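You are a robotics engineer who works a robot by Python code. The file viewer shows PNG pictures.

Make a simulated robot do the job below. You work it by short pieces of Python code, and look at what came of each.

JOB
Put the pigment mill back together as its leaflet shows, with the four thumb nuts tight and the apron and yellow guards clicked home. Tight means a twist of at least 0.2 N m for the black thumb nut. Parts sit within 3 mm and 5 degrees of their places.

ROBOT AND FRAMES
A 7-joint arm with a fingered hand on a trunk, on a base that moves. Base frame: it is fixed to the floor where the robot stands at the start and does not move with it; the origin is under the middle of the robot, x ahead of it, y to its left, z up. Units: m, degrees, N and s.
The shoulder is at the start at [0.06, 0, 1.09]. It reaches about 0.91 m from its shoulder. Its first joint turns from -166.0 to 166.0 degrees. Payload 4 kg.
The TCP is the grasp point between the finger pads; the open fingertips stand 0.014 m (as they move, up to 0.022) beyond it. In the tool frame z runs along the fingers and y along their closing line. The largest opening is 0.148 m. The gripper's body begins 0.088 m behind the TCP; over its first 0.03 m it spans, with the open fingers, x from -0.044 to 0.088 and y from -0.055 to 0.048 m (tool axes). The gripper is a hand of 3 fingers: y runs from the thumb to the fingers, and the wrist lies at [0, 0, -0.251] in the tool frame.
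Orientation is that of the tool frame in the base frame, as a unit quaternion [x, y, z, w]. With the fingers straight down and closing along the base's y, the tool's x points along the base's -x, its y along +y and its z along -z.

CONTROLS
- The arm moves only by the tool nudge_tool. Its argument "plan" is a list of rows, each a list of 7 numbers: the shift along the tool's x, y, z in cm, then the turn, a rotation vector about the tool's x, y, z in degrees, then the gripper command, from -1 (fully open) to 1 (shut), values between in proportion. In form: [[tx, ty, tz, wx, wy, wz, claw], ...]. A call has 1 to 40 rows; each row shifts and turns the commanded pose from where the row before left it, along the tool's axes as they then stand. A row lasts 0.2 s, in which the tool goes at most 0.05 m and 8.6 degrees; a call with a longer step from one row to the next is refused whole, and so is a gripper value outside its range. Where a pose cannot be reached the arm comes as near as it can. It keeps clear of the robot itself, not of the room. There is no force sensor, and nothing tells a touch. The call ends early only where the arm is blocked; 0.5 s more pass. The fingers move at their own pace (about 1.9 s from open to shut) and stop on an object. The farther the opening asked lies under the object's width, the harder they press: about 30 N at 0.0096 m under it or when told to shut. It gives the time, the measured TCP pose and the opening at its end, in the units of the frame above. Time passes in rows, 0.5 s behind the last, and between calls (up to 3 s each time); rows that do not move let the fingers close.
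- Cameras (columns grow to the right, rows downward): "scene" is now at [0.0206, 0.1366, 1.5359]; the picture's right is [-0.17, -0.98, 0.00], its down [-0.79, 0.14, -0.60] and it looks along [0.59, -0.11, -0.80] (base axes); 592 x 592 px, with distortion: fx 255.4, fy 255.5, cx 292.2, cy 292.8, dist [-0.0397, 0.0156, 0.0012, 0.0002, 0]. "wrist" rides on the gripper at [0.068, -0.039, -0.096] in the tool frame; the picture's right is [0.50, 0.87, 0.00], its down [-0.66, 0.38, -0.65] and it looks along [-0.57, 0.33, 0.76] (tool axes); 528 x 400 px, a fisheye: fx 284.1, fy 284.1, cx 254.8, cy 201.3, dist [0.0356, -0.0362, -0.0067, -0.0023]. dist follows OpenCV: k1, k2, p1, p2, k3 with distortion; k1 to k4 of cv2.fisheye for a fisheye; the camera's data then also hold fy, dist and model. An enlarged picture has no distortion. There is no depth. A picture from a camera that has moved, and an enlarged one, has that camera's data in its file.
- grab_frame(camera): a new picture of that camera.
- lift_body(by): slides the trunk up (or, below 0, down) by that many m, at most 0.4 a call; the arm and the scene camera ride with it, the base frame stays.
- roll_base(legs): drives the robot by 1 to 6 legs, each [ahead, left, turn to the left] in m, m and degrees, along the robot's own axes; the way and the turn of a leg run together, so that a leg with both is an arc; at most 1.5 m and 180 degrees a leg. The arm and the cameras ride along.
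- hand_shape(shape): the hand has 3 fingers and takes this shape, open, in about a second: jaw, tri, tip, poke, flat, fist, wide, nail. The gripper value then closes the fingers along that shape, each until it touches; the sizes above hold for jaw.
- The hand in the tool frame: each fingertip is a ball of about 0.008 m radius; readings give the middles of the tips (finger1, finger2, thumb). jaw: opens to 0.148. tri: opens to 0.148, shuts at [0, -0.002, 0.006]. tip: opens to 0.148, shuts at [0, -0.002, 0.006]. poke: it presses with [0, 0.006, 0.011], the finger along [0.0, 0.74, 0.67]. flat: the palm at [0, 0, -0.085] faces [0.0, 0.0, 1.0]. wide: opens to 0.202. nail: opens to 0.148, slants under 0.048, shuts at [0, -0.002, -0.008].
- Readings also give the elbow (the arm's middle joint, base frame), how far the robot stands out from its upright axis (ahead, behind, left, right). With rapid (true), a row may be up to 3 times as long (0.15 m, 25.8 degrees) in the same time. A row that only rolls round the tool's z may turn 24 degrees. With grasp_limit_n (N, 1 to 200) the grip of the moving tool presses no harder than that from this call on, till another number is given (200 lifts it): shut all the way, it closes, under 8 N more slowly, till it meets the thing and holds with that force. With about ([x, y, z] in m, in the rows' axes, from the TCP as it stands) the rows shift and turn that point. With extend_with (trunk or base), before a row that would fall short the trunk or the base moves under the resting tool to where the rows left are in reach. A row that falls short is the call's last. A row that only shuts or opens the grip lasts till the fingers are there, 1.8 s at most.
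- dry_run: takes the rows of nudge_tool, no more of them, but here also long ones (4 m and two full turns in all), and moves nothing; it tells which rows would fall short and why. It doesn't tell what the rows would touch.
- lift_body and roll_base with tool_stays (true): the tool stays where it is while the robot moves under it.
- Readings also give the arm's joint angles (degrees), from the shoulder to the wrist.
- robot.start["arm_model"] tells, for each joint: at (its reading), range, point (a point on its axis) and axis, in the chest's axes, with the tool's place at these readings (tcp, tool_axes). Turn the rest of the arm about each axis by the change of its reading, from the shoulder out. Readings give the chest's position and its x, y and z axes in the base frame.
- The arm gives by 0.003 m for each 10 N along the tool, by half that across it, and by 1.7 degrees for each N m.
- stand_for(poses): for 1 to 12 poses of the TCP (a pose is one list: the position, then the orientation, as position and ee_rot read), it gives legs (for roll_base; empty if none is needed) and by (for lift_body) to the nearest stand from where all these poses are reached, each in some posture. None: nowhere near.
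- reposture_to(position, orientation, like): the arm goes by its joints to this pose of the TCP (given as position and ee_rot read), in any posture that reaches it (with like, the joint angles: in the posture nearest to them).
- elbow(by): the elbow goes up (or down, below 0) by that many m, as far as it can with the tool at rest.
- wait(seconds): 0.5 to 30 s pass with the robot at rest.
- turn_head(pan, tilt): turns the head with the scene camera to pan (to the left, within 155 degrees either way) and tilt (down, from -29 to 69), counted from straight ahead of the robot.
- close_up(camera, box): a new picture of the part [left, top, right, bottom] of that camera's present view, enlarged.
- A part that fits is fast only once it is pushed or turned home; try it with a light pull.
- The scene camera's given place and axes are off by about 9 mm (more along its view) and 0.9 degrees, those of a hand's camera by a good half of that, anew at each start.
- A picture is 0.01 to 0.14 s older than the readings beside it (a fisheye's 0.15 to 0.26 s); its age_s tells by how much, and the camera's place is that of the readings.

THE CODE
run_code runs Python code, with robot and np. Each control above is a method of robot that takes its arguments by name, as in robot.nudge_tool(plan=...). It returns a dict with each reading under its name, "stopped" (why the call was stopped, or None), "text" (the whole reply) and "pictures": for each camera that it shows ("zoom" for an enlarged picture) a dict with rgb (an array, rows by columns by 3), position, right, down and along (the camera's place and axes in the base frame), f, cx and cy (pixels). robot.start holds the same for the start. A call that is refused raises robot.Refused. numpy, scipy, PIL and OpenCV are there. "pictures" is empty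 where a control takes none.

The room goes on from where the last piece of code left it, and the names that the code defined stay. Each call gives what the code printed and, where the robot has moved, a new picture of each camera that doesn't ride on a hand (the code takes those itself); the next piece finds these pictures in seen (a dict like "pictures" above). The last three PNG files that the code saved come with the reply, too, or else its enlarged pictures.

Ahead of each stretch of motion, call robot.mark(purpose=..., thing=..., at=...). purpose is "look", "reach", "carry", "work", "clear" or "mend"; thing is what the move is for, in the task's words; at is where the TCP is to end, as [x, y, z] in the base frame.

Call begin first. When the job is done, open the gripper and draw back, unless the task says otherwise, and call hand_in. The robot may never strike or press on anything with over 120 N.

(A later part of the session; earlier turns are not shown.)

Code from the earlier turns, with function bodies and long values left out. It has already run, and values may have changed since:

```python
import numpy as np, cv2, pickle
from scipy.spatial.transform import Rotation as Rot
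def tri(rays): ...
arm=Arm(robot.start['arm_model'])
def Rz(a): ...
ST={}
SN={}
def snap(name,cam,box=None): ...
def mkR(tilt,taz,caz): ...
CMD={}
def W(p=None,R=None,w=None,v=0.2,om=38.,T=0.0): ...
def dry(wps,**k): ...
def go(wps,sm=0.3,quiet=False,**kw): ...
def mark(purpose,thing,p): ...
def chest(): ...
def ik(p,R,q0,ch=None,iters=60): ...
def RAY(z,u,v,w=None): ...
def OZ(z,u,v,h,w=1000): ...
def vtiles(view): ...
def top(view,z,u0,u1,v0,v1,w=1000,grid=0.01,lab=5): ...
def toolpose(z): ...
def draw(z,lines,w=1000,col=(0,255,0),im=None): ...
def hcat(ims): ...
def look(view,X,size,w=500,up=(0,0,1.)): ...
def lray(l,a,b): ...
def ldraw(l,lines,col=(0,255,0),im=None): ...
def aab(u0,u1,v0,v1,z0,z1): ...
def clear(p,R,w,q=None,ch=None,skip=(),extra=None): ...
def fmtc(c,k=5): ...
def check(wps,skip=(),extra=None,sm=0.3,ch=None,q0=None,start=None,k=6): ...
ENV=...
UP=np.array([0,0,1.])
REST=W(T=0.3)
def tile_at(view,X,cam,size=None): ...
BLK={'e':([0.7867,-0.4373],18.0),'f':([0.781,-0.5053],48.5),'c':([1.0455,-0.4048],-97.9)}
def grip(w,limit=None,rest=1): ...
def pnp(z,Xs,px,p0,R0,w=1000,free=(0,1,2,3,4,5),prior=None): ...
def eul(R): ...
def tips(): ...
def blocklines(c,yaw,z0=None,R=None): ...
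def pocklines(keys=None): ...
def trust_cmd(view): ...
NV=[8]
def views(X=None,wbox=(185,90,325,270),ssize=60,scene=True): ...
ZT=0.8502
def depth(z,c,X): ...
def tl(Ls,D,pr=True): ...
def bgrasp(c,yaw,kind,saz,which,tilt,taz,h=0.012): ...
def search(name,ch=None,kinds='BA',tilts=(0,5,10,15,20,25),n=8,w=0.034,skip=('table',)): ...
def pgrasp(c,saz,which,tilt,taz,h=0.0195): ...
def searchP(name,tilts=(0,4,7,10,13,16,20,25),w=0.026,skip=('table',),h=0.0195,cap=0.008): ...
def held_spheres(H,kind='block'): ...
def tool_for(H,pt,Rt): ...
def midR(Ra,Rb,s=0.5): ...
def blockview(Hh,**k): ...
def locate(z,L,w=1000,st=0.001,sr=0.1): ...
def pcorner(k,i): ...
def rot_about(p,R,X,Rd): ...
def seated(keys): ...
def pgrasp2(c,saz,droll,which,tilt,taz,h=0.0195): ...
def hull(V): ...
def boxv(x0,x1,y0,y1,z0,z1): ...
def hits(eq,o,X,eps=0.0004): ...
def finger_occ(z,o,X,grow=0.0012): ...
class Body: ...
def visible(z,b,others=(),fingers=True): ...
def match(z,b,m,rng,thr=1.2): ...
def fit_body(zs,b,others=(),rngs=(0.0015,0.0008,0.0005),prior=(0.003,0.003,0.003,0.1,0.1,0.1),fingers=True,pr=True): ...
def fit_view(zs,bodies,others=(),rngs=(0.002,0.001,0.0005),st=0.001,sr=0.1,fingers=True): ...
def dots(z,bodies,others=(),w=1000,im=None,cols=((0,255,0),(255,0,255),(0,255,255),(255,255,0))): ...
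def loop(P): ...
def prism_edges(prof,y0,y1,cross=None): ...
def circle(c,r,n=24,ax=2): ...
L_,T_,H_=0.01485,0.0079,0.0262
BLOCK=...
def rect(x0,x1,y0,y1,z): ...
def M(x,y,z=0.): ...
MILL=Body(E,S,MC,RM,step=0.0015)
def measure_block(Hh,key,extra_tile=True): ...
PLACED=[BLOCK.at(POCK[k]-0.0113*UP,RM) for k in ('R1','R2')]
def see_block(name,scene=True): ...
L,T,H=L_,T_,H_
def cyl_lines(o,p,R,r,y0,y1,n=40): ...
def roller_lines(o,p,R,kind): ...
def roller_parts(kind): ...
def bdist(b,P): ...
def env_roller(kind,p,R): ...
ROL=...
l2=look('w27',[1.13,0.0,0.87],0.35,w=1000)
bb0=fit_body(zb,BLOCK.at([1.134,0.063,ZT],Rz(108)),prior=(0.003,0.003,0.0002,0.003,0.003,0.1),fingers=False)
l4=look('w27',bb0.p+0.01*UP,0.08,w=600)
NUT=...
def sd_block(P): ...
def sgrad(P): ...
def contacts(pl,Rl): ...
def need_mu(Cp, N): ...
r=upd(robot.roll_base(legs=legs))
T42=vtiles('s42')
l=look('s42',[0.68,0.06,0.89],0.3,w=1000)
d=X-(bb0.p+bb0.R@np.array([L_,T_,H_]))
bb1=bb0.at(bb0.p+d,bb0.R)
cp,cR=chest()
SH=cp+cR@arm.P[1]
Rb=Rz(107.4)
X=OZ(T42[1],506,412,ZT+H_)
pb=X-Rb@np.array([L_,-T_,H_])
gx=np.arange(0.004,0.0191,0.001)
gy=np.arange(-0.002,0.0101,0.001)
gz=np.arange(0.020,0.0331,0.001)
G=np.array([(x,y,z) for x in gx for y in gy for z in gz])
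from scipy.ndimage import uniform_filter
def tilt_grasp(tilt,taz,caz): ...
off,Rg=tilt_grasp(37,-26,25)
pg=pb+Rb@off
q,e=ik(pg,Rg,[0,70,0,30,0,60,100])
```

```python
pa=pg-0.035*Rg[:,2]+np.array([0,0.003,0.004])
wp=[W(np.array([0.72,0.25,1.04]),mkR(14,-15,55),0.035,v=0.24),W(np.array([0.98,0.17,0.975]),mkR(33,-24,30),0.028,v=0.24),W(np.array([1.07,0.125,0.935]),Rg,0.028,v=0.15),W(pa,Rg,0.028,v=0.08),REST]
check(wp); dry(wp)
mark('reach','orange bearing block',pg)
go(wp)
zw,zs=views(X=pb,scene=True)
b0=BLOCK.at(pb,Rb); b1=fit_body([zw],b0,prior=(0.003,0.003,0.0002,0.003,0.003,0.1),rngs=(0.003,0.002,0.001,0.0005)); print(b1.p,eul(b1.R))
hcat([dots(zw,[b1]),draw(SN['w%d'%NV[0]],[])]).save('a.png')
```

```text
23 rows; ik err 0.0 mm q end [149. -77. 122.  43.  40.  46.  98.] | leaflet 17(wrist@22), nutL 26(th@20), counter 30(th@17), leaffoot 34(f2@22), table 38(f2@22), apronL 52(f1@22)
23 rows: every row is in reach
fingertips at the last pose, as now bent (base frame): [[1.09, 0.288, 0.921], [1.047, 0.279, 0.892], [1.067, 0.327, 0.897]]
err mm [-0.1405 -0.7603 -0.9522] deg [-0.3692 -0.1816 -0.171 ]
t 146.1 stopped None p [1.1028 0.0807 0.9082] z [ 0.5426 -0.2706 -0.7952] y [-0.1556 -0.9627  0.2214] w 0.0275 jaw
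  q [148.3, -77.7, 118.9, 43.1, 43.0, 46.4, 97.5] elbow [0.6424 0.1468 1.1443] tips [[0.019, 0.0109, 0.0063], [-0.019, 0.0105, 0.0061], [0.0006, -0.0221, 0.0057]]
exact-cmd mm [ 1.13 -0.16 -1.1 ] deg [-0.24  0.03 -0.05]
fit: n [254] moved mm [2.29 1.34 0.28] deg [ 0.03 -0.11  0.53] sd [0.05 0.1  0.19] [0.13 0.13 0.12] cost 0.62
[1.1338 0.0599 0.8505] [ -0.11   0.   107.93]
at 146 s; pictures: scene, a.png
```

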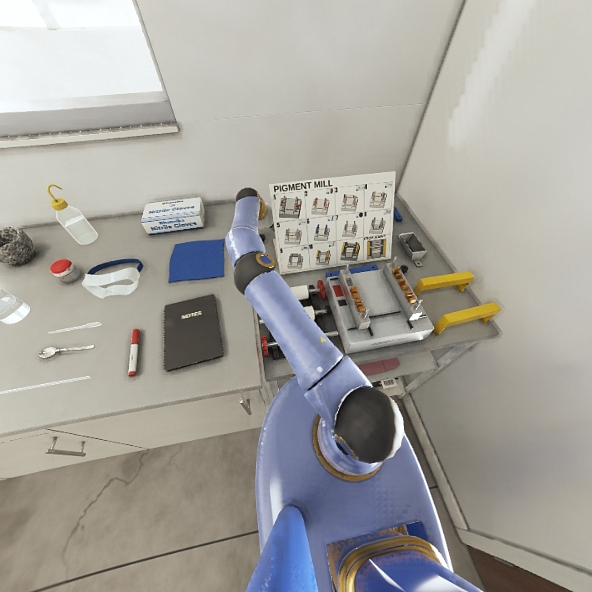

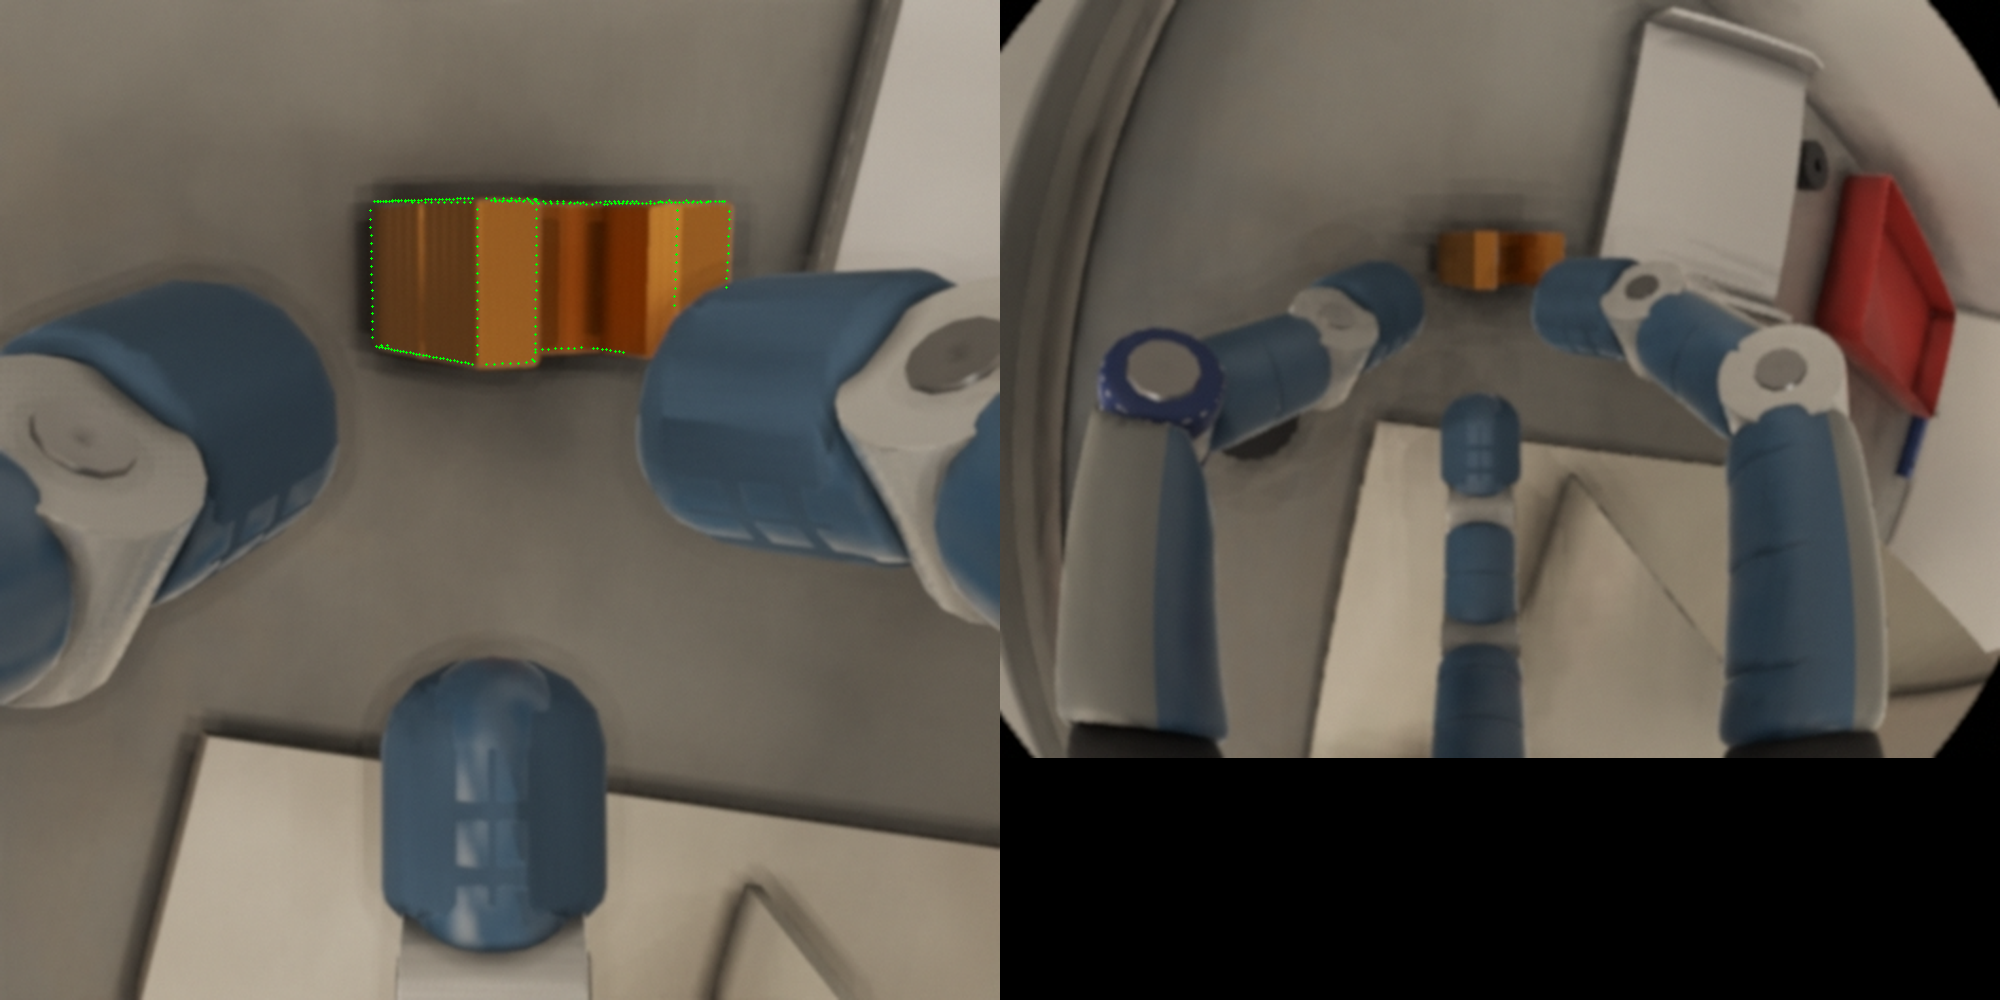

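```python
VA='w%d'%NV[0]
for bx in ((300,0,440,100),(300,80,440,190),(400,50,470,120)): snap('%s_%d'%(VA,len(vtiles(VA))),'wrist',bx)
b1=fit_body([zw],b1,prior=(0.003,0.003,0.002,0.003,0.003,0.1),rngs=(0.001,0.0005)); print(b1.p,eul(b1.R))
zz=tile_at('s%d'%NV[0],np.array([1.0,0.1,1.08]),'scene',80); draw(zz,[]).save('b.png')
Rb=Rz(eul(b1.R)[2]); pbb=np.r_[b1.p[:2],ZT+0.5*(b1.p[2]-ZT)+0.0004]
pg=pbb+Rb@np.array([0.0127,0.0057,0.027]); print(pg,np.linalg.norm(pg-0.251*Rg[:,2]-SH))
wp=[W(pg-0.012*Rg[:,2],Rg,v=0.06),W(pg,Rg,v=0.04),REST]
check(wp); dry(wp)
for s in (0.03,0.02,0.01,0):
    P=np.array([pg-s*Rg[:,2]+Rg@np.array(t) for t in ST['fingertips']]); print(s,(1000*(sd_block((P-pbb)@Rb)-0.008)).round(1))
```

```text
fit: n [261] moved mm [-0.43  1.2   2.72] deg [-0.11 -0.11 -0.01] sd [0.06 0.15 0.28] [0.14 0.12 0.11] cost 0.36
[1.1334 0.0611 0.8532] [ -0.18   0.14 107.92]
[1.124  0.0714 0.8791] 0.6589708930463074
7 rows; ik err 3.2 mm q end [157. -84. 121.  27.  39.  50. 104.] | table 8(f2@6), leaffoot 14(f2@6), leaflet 15(wrist@6), nutL 21(th@5), apronL 28(f1@6), counter 35(th@3)
7 rows: every row is in reach
fingertips at the last pose, as now bent (base frame): [[1.106, 0.285, 0.886], [1.076, 0.279, 0.865], [1.09, 0.314, 0.869]]
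0.03 [24.8 22.1 23.2]
0.02 [16.9 15.5 16.1]
0.01 [10.1 11.  10.6]
0 [1.2 6.7 6.4]
at 146 s; pictures: scene, b.png
```

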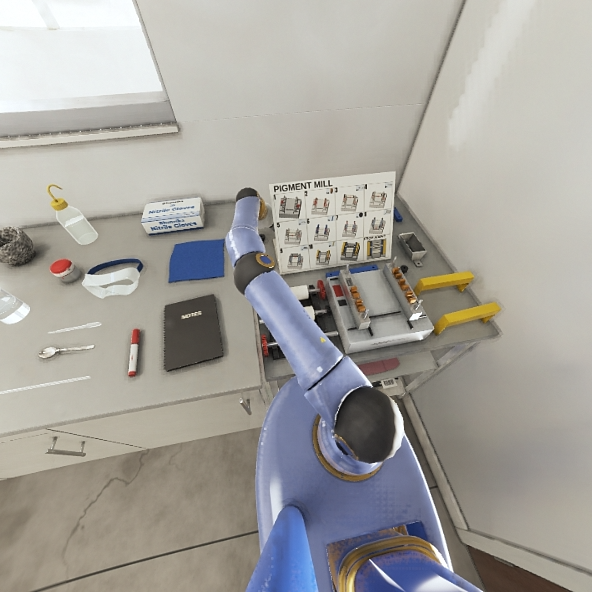

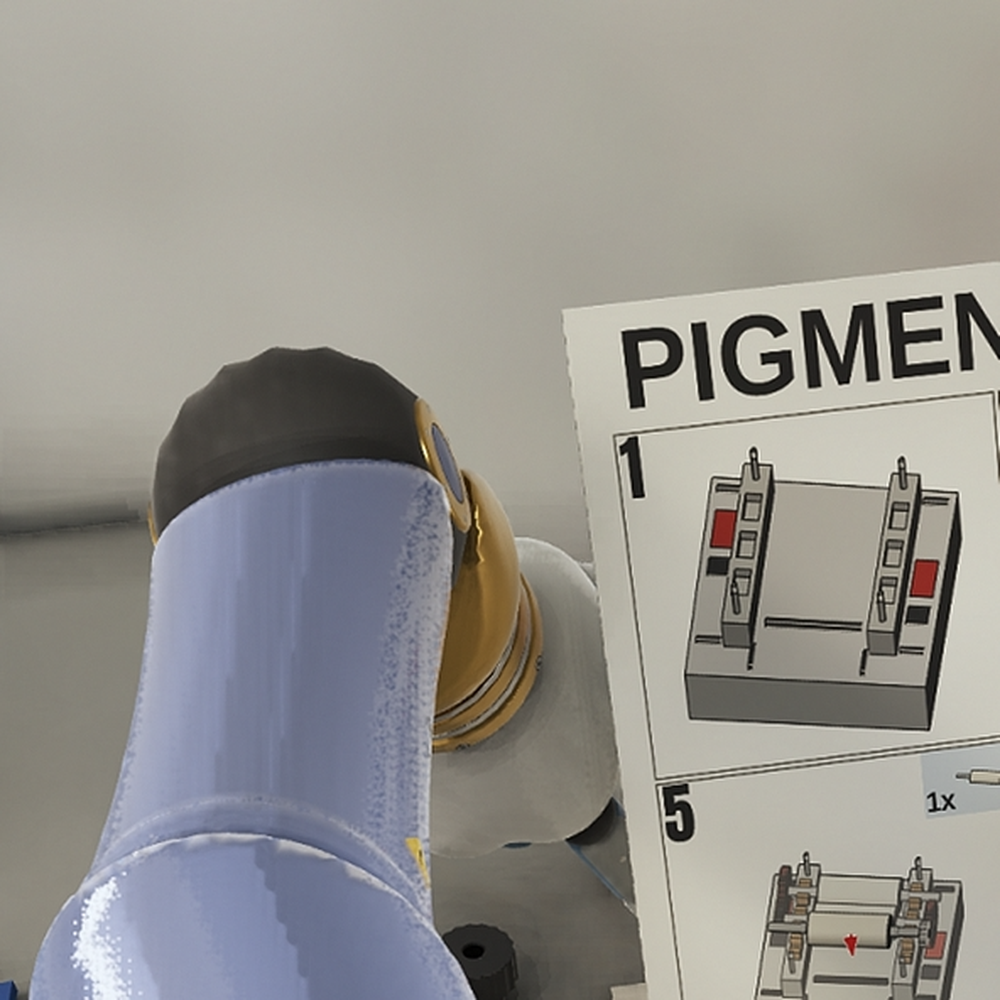

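```python
Rg=mkR(38,-25,26)
pbb=b1.p-0.0004*UP; pg=pbb+Rb@np.array([0.0127,0.0055,0.0267]); print(pg,np.linalg.norm(pg-0.251*Rg[:,2]-SH))
wp=[W(pg-0.012*Rg[:,2]+0.001*UP,Rg,v=0.06),W(pg,Rg,v=0.04),REST]
check(wp)
go(wp)
zw,zs=views(X=pb,scene=False)
b2=fit_body([zw],b1,prior=(0.003,0.003,0.003,0.003,0.003,0.02),rngs=(0.002,0.001,0.0005)); print(b2.p,eul(b2.R))
pt,Rt=toolpose(zw); print('tcp in block',(1000*b2.R.T@(pt-b2.p)).round(1))
o=contacts((b2.R.T@(pt-b2.p))[None],b2.R.T@Rt); print([(a[1].round(4),(1000*a[2]).round(1),a[3].round(1)) for a in o])
dots(zw,[b2]).save('a.png')
```

```text
[1.1242 0.0715 0.8795] 0.6548309337684425
7 rows; ik err 0.0 mm q end [154. -84. 119.  32.  43.  47. 101.] | table 8(f2@6), leaflet 14(wrist@3), leaffoot 14(f2@6), nutL 20(th@6), apronL 28(f1@6), counter 36(th@2)
err mm [-0.3575 -0.7418 -0.5037] deg [-0.0589  0.2114 -0.2757]
t 147.7 stopped None p [1.1239 0.0708 0.879 ] z [ 0.5538 -0.2637 -0.7898] y [-0.1424 -0.9646  0.2221] w 0.0275 jaw
  q [154.6, -83.9, 118.2, 31.0, 43.1, 47.5, 101.0] elbow [0.6616 0.1156 1.1079] tips [[0.019, 0.0109, 0.0063], [-0.019, 0.0105, 0.0061], [0.0006, -0.0221, 0.0057]]
exact-cmd mm [-0.38  0.7  -1.69] deg [-0.07  0.16 -0.18]
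fit: n [154] moved mm [-0.47  1.54  2.86] deg [ 0.11 -0.05  0.15] sd [0.04 0.16 0.32] [0.17 0.13 0.17] cost 0.31
[1.1329 0.0626 0.8561] [ -0.26   0.05 108.06]
tcp in block [11.1  5.4 23.5]
[(array([0.0242]), array([[-7.1, -8.5, 33.4]]), array([[ 0. , -0.1,  1. ]])), (array([0.0128]), array([[ 6.5, 15.1, 15.5]]), array([[-0.1,  1. ,  0. ]])), (array([0.0148]), array([[22.1, -3. , 16.6]]), array([[1., 0., 0.]]))]
at 148 s; pictures: scene, a.png
```

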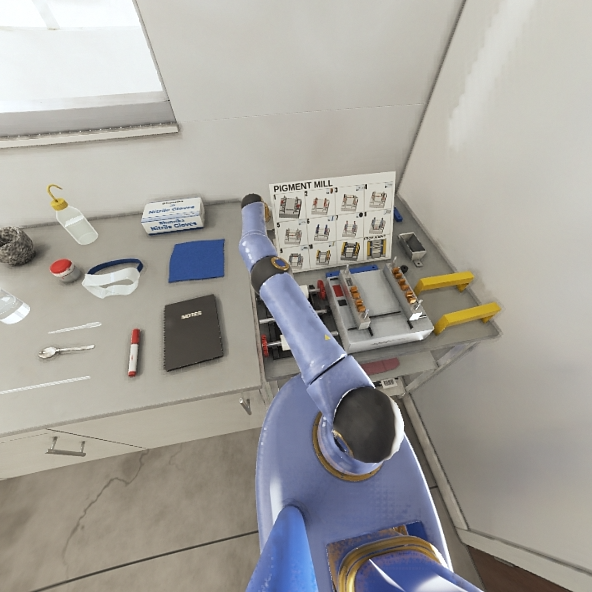

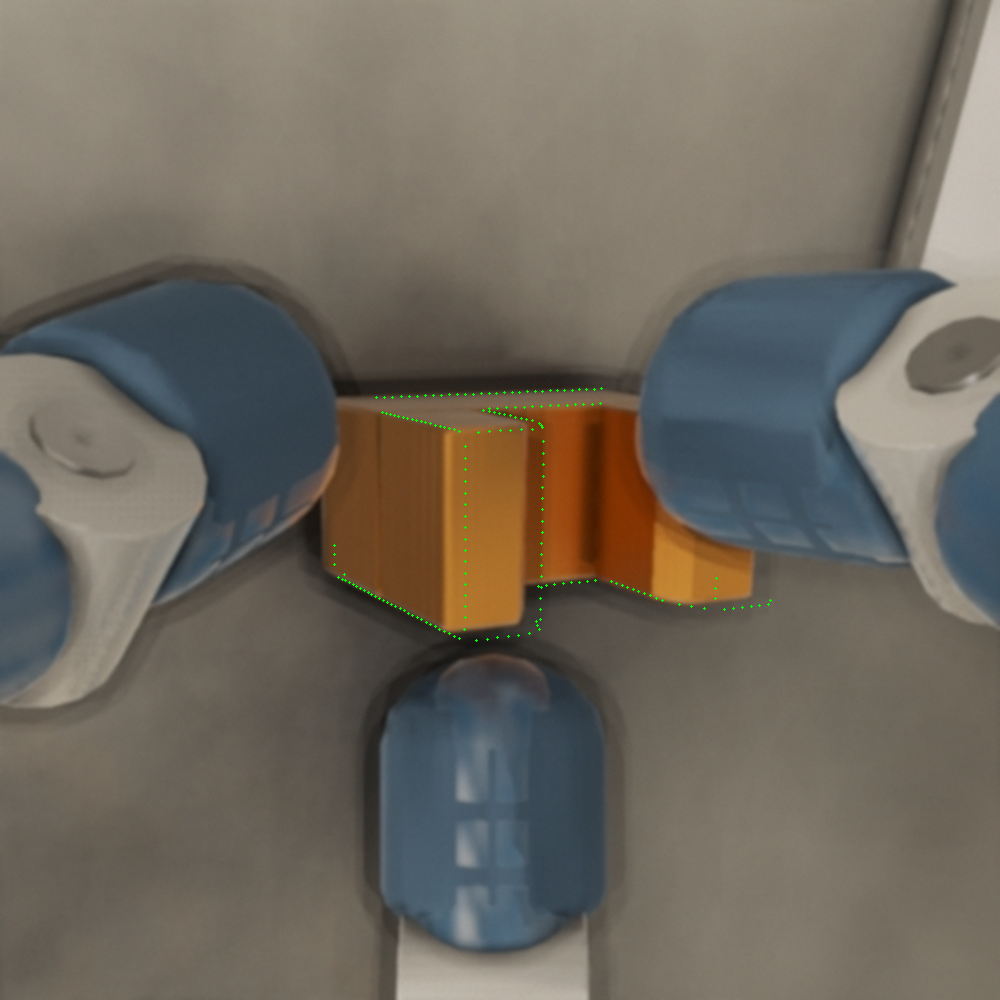

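```python
Xs=[(L,-T,H),(L,T,H),(.0083,-T,H),(.0083,T,H),(L,T,0),(-L,T,H),(-.0083,T,H)]
px=[(445,431),(445,631),(527,424),(522,623),(325,570),(752,596),(694,601)]
p,R=pnp(zw,Xs,px,b1.p,b1.R,free=(0,1,2,5)); print(p,eul(R))
b2=fit_body([zw],BLOCK.at(p,R),prior=(0.003,0.003,0.003,0.003,0.003,0.02),rngs=(0.0006,0.0004)); print(b2.p,eul(b2.R))
print('tcp in block',(1000*b2.R.T@(pt-b2.p)).round(1))
o=contacts((b2.R.T@(pt-b2.p))[None],b2.R.T@Rt); print([(a[1].round(4),(1000*a[2]).round(1),a[3].round(1)) for a in o])
dots(zw,[b2]).save('a.png')
```

```text
pnp res mm [0.24 0.23 0.27 0.07 0.13 0.19 0.21]
[1.1329 0.0621 0.8521] [ -0.18   0.14 108.13]
fit: n [185] moved mm [-0.14  0.13  0.43] deg [ 0.11  0.11 -0.5 ] sd [0.04 0.15 0.28] [0.16 0.11 0.13] cost 0.29
[1.1327 0.0622 0.8525] [ -0.11  -0.   107.64]
tcp in block [11.4  5.2 27. ]
[(array([0.0122]), array([[ 2. , -2.2, 31.4]]), array([[-0.7,  0. ,  0.7]])), (array([0.013]), array([[ 6.7, 15.1, 18.9]]), array([[-0.,  1.,  0.]])), (array([0.0142]), array([[22.1, -2.8, 20.4]]), array([[1., 0., 0.]]))]
at 148 s; pictures: a.png
```

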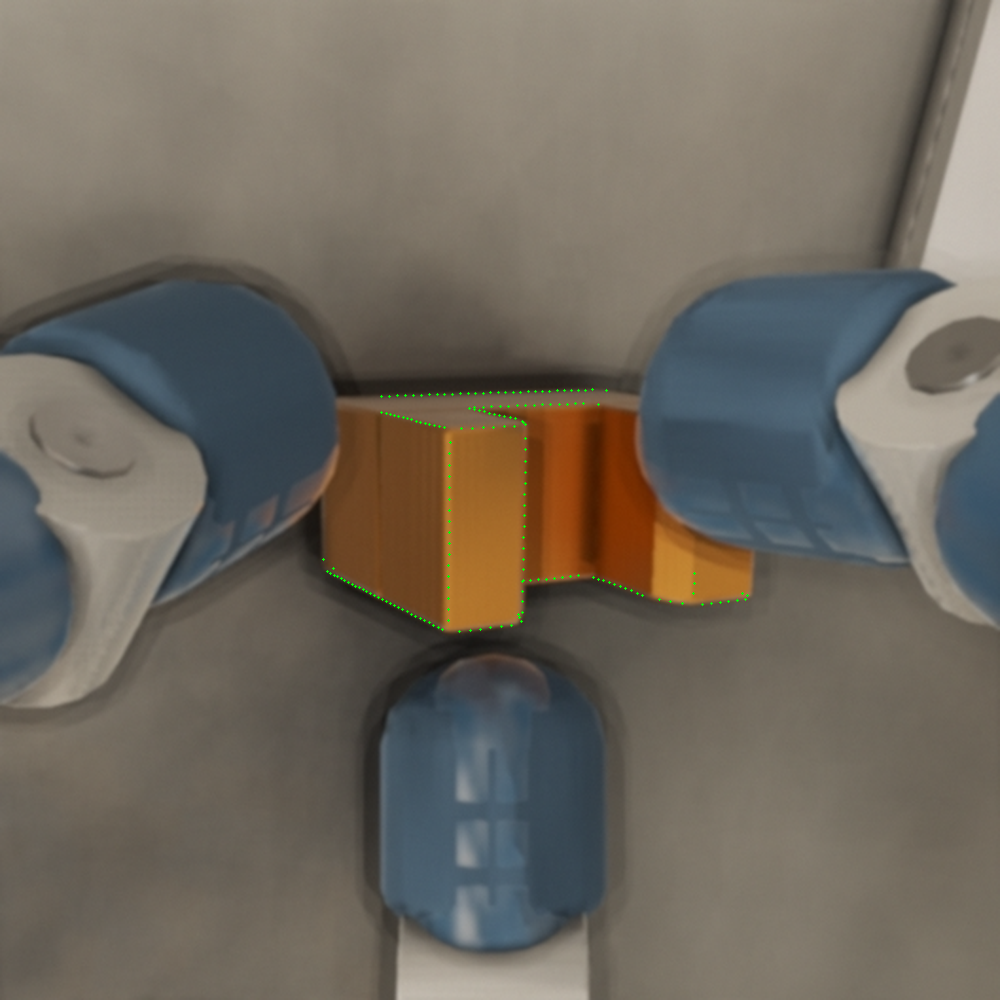

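```python
grip(0.0,limit=10)
zw,zs=views(X=pb,scene=False)
b3=fit_body([zw],b2,rngs=(0.002,0.001,0.0005)); print(b3.p,eul(b3.R))
pt,Rt=toolpose(zw); print('tips in block frame mm',[(1000*b3.R.T@(pt+Rt@np.array(t)-b3.p)).round(1) for t in ST['fingertips']])
hcat([dots(zw,[b3]),draw(zw,[])]).save('a.png')
```

```text
t 149.2 width 0.0076 r [0.0121 0.0086 0.0092] z [0.0053 0.0054 0.0044] None
exact-cmd mm [-0.48  0.55 -1.51] deg [-0.06  0.15 -0.17]
fit: n [23] moved mm [-0.88 -0.25  0.09] deg [-1.81  6.14  0.74] sd [0.92 2.87 2.98] [5.49 2.15 2.53] cost 0.12
[1.1318 0.062  0.8526] [  6.29  -0.18 108.37]
tips in block frame mm [array([ 1.5, -0.4, 30.3]), array([ 6.8, 11.6, 18.4]), array([17.7,  0.7, 21.3])]
at 149 s; pictures: scene, a.png
```

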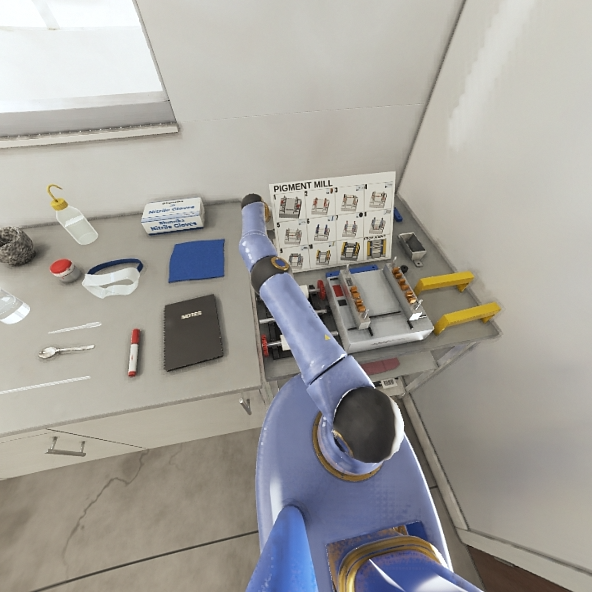

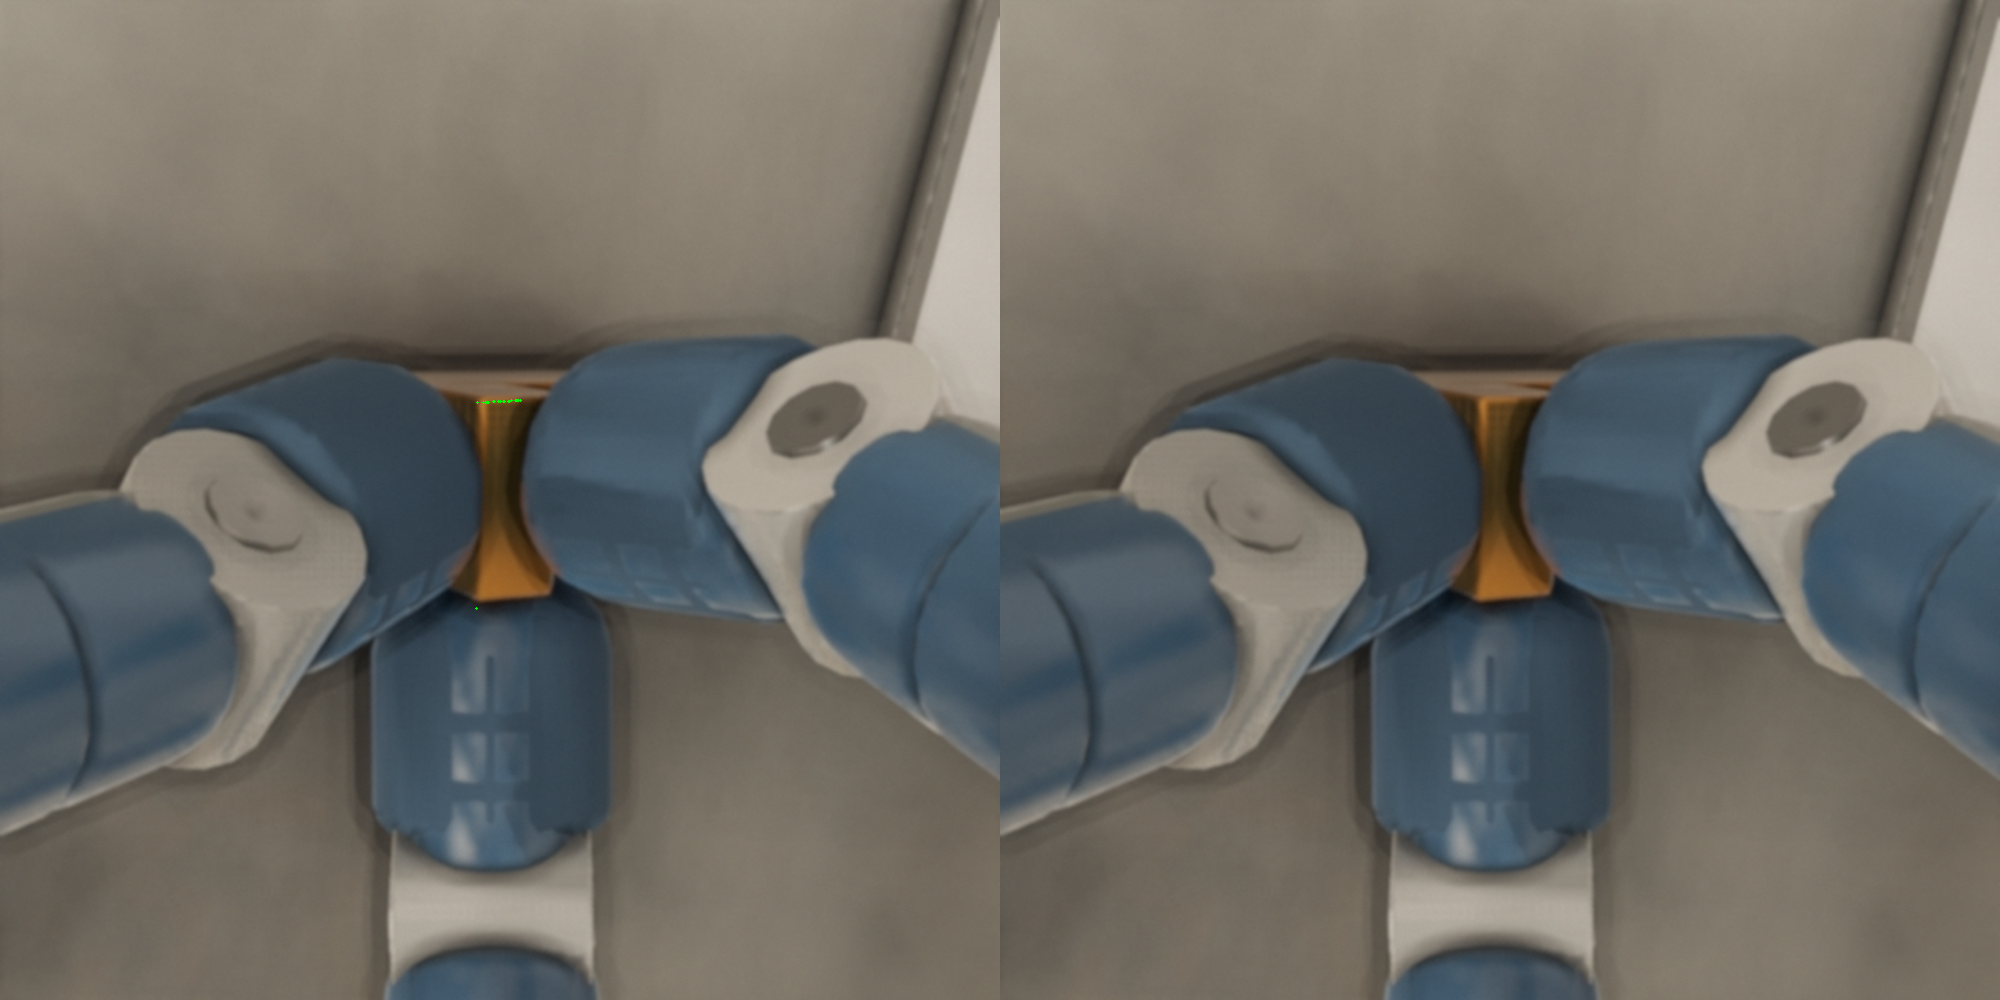

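```python
mark('carry','orange bearing block',np.array([0.83,0.24,0.932]))
go([W(CMD['p']+np.array([-0.002,0.002,0.012]),v=0.03),REST],quiet=True); tips()
zwo=zw; zw,zs=views(X=pb,scene=False)
hcat([draw(zwo,[]),draw(zw,[])]).save('a.png')
```

```text
err mm [ 0.1811  0.1068 -0.9037] deg [-0.0589  0.2114 -0.2757]
w 0.0 r [0.007  0.0048 0.0054] z [0.006  0.0054 0.0058]
exact-cmd mm [-0.57 -0.56 -1.46] deg [ 0.08  0.13 -0.18]
at 151 s; pictures: scene, a.png
```

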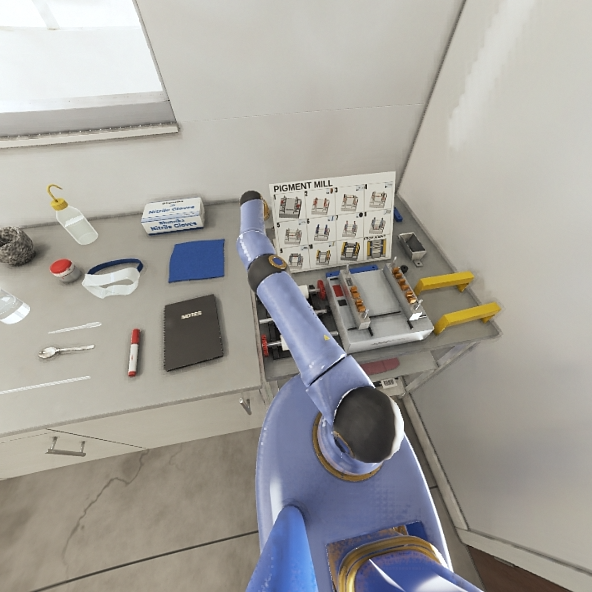

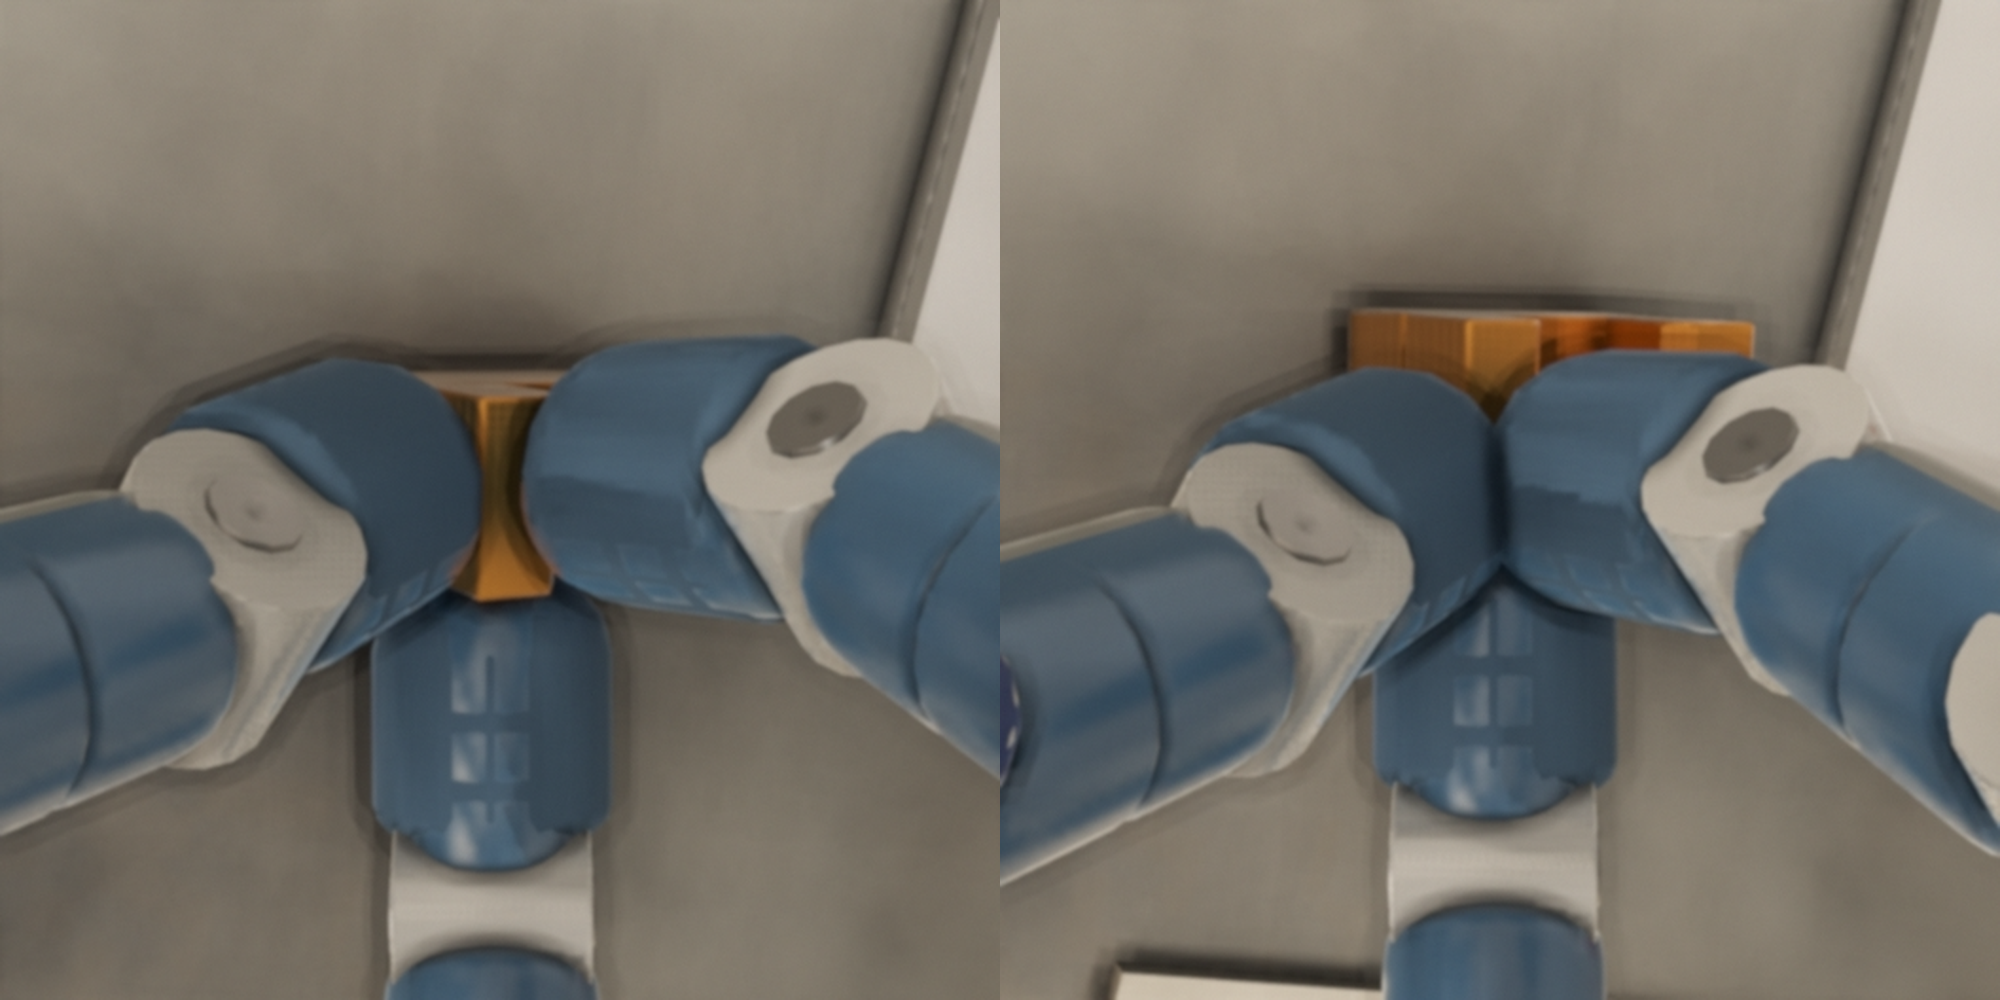

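```python
SIM='''
def simgrasp(sdf,verts,com,rad,P0,R0,mu,r0=0.022,F=7.,m=0.03,T1=0.6,lift=0.015,mut=0.6,dt=2.5e-4,move=None):
    """body at the origin on a table; P0 (n,3), R0 (n,3,3): tool poses. Close, then lift."""
    n=len(P0); x=np.tile(com,(n,1)); Rm=np.tile(np.eye(3),(n,1,1)); v=np.zeros((n,3)); w=np.zeros((n,3)); I=m*rad**2
    r=np.full((n,3),r0); a=np.radians([30,150,-90]); er=np.einsum('nij,kj->nki',R0,np.c_[np.cos(a),np.sin(a),0*a]); ez=R0[:,:,2]
    off=np.array([(0,0,0.008),(0.0045,-0.005,0.009),(0.010,-0.011,0.0098)]); sf=np.zeros((n,9,3)); st=np.zeros((n,len(verts),3)); vr=np.zeros((n,3)); mu=np.broadcast_to(mu,(n,))[:,None]
    k=3500.; out={}; mv=np.array([0,0,lift]) if move is None else np.array(move)
    for it in range(int((T1+0.7)/dt)):
        t=it*dt; s=np.clip((t-T1)/0.4,0,1); hv=mv/0.4*(0<s<1); P=P0+s*mv
        zz=np.interp(r,[0.008,0.013,0.02,0.03],[0.0045,0.0048,0.0058,0.0062])
        Bc=(P[:,None,None]+(r[:,:,None]+off[:,0])[...,None]*er[:,:,None]+(zz[:,:,None]+off[:,1])[...,None]*ez[:,None,None]).reshape(n,9,3); rb=np.tile(off[:,2],3)
        L=np.einsum('nji,nkj->nki',Rm,Bc-x[:,None])+com; d=sdf(L); g=np.stack([sdf(L+1e-5*e)-d for e in np.eye(3)],-1); g/=np.linalg.norm(g,axis=-1,keepdims=True)+1e-12
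        N=np.einsum('nij,nkj->nki',Rm,g); pen=np.maximum(rb-d,0); Cp=Bc-N*d[...,None]; arm_=Cp-x[:,None]
        vf=np.repeat(vr[...,None]*er,3,1)+hv; rel=v[:,None]+np.cross(w[:,None],arm_)-vf; vn=(rel*N).sum(-1)
        fn=np.maximum(k*pen+4*vn*(pen>0),0)*(pen>0); vt=rel-vn[...,None]*N; sf+=vt*dt; sf-=(sf*N).sum(-1,keepdims=True)*N
        ft=-k*sf-2*vt; nt=np.linalg.norm(ft,axis=-1)+1e-9; sc=np.minimum(1,mu*fn/nt); ft*=sc[...,None]; sf*=sc[...,None]
        f=-N*fn[...,None]+ft; Ft=f.sum(1); Tq=np.cross(arm_,f).sum(1); fr=-(f.reshape(n,3,3,3).sum(2)*er).sum(-1)
        A=np.einsum('nij,kj->nki',Rm,verts-com); z=x[:,None,2]+A[...,2]; rel=v[:,None]+np.cross(w[:,None],A); fz=np.maximum(-6000*z-3*rel[...,2],0)*(z<0)
        rel[...,2]=0; st+=rel*dt; ft=-3000*st-2*rel; sc=np.minimum(1,mut*fz/(np.linalg.norm(ft,axis=-1)+1e-9)); ft*=sc[...,None]; st*=sc[...,None]; ft[...,2]=fz
        Ft+=ft.sum(1); Tq+=np.cross(A,ft).sum(1); Ft[:,2]-=9.81*m
        v+=dt*(Ft/m-3*v); w+=dt*(Tq/I-10*w); x+=dt*v; Rm=Rot.from_rotvec(w*dt).as_matrix()@Rm
        rc=max(0.004,r0-0.04*t); vr=np.clip((fr+np.clip(4000*(rc-r),-F,F))/100.,-0.045,0.045); r=np.maximum(r+dt*vr,0.006)
        if it==int(T1/dt)-1: out['closed']=(x-Rm@com,Rm.copy(),r.copy())
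    out['end']=(x-Rm@com,Rm,r); out['tips']=np.einsum('nji,nkj->nki',Rm,Bc[:,::3]-x[:,None])+com; return out
'''
exec(SIM); open('lib.py','a').write(SIM)
VB_=np.vstack([boxv(-0.015,0.015,-0.008,0.008,0,0.0262)])
import time; t0=time.time()
mus=np.array([0.4,0.5,0.6,0.7,0.8,1.0,1.2,1.5])
pl=b2.R.T@(toolpose(zwo)[0]-b2.p); Rl=b2.R.T@Rg; print(pl)
o=simgrasp(sd_block,VB_,np.array([0,0,0.011]),0.011,np.tile(pl,(8,1)),np.tile(Rl,(8,1,1)),mus)
for i,mu in enumerate(mus): print(mu,'closed',(1000*o['closed'][0][i]).round(1),eul(o['closed'][1][i]),(1000*o['closed'][2][i]).round(1),'end',(1000*o['end'][0][i]).round(1),eul(o['end'][1][i]),(1000*o['end'][2][i]).round(1))
print(time.time()-t0)
```

```text
[0.0114 0.0052 0.027 ]
0.4 closed [-1.3 -1.1 -0. ] [1.27 0.58 0.8 ] [12.  10.8 12. ] end [-8. -6. -0.] [ 0.    0.   -3.89] [6. 6. 6.]
0.5 closed [-1.  -0.6 -0. ] [0.22 0.29 0.21] [12.  11.7 12.3] end [-7.4 -6.1 -0. ] [ 0.    0.   -4.33] [6. 6. 6.]
0.6 closed [-1.  -0.4  0.1] [-0.37  0.19 -0.39] [12.2 12.2 12.3] end [-1.4 -0.6 15.2] [-1.06  1.22 -0.28] [12.2 12.2 12.3]
0.7 closed [-1.  -0.3  0.2] [-0.52  0.41 -0.34] [12.2 12.3 12.4] end [-1.3 -0.5 15.3] [-0.82  1.1  -0.36] [12.2 12.3 12.4]
0.8 closed [-1.1 -0.3  0.2] [-0.61  0.7  -0.3 ] [12.2 12.4 12.4] end [-1.2 -0.4 15.3] [-0.76  1.09 -0.32] [12.2 12.4 12.4]
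1.0 closed [-1.1 -0.2  0.3] [-0.58  1.02 -0.18] [12.1 12.6 12.6] end [-1.1 -0.2 15.3] [-0.66  1.16 -0.19] [12.  12.6 12.6]
1.2 closed [-1.  -0.1  0.3] [-0.57  0.97  0.2 ] [12.  12.7 12.7] end [-1.1 -0.1 15.3] [-0.7   1.19  0.19] [11.9 12.7 12.7]
1.5 closed [-0.9 -0.   0.3] [-0.66  0.84  0.61] [11.9 12.8 12.8] end [-1.  -0.1 15.3] [-0.84  1.17  0.59] [11.9 12.8 12.8]
6.062165021896362
at 151 s; pictures: none, as the robot has not moved
```

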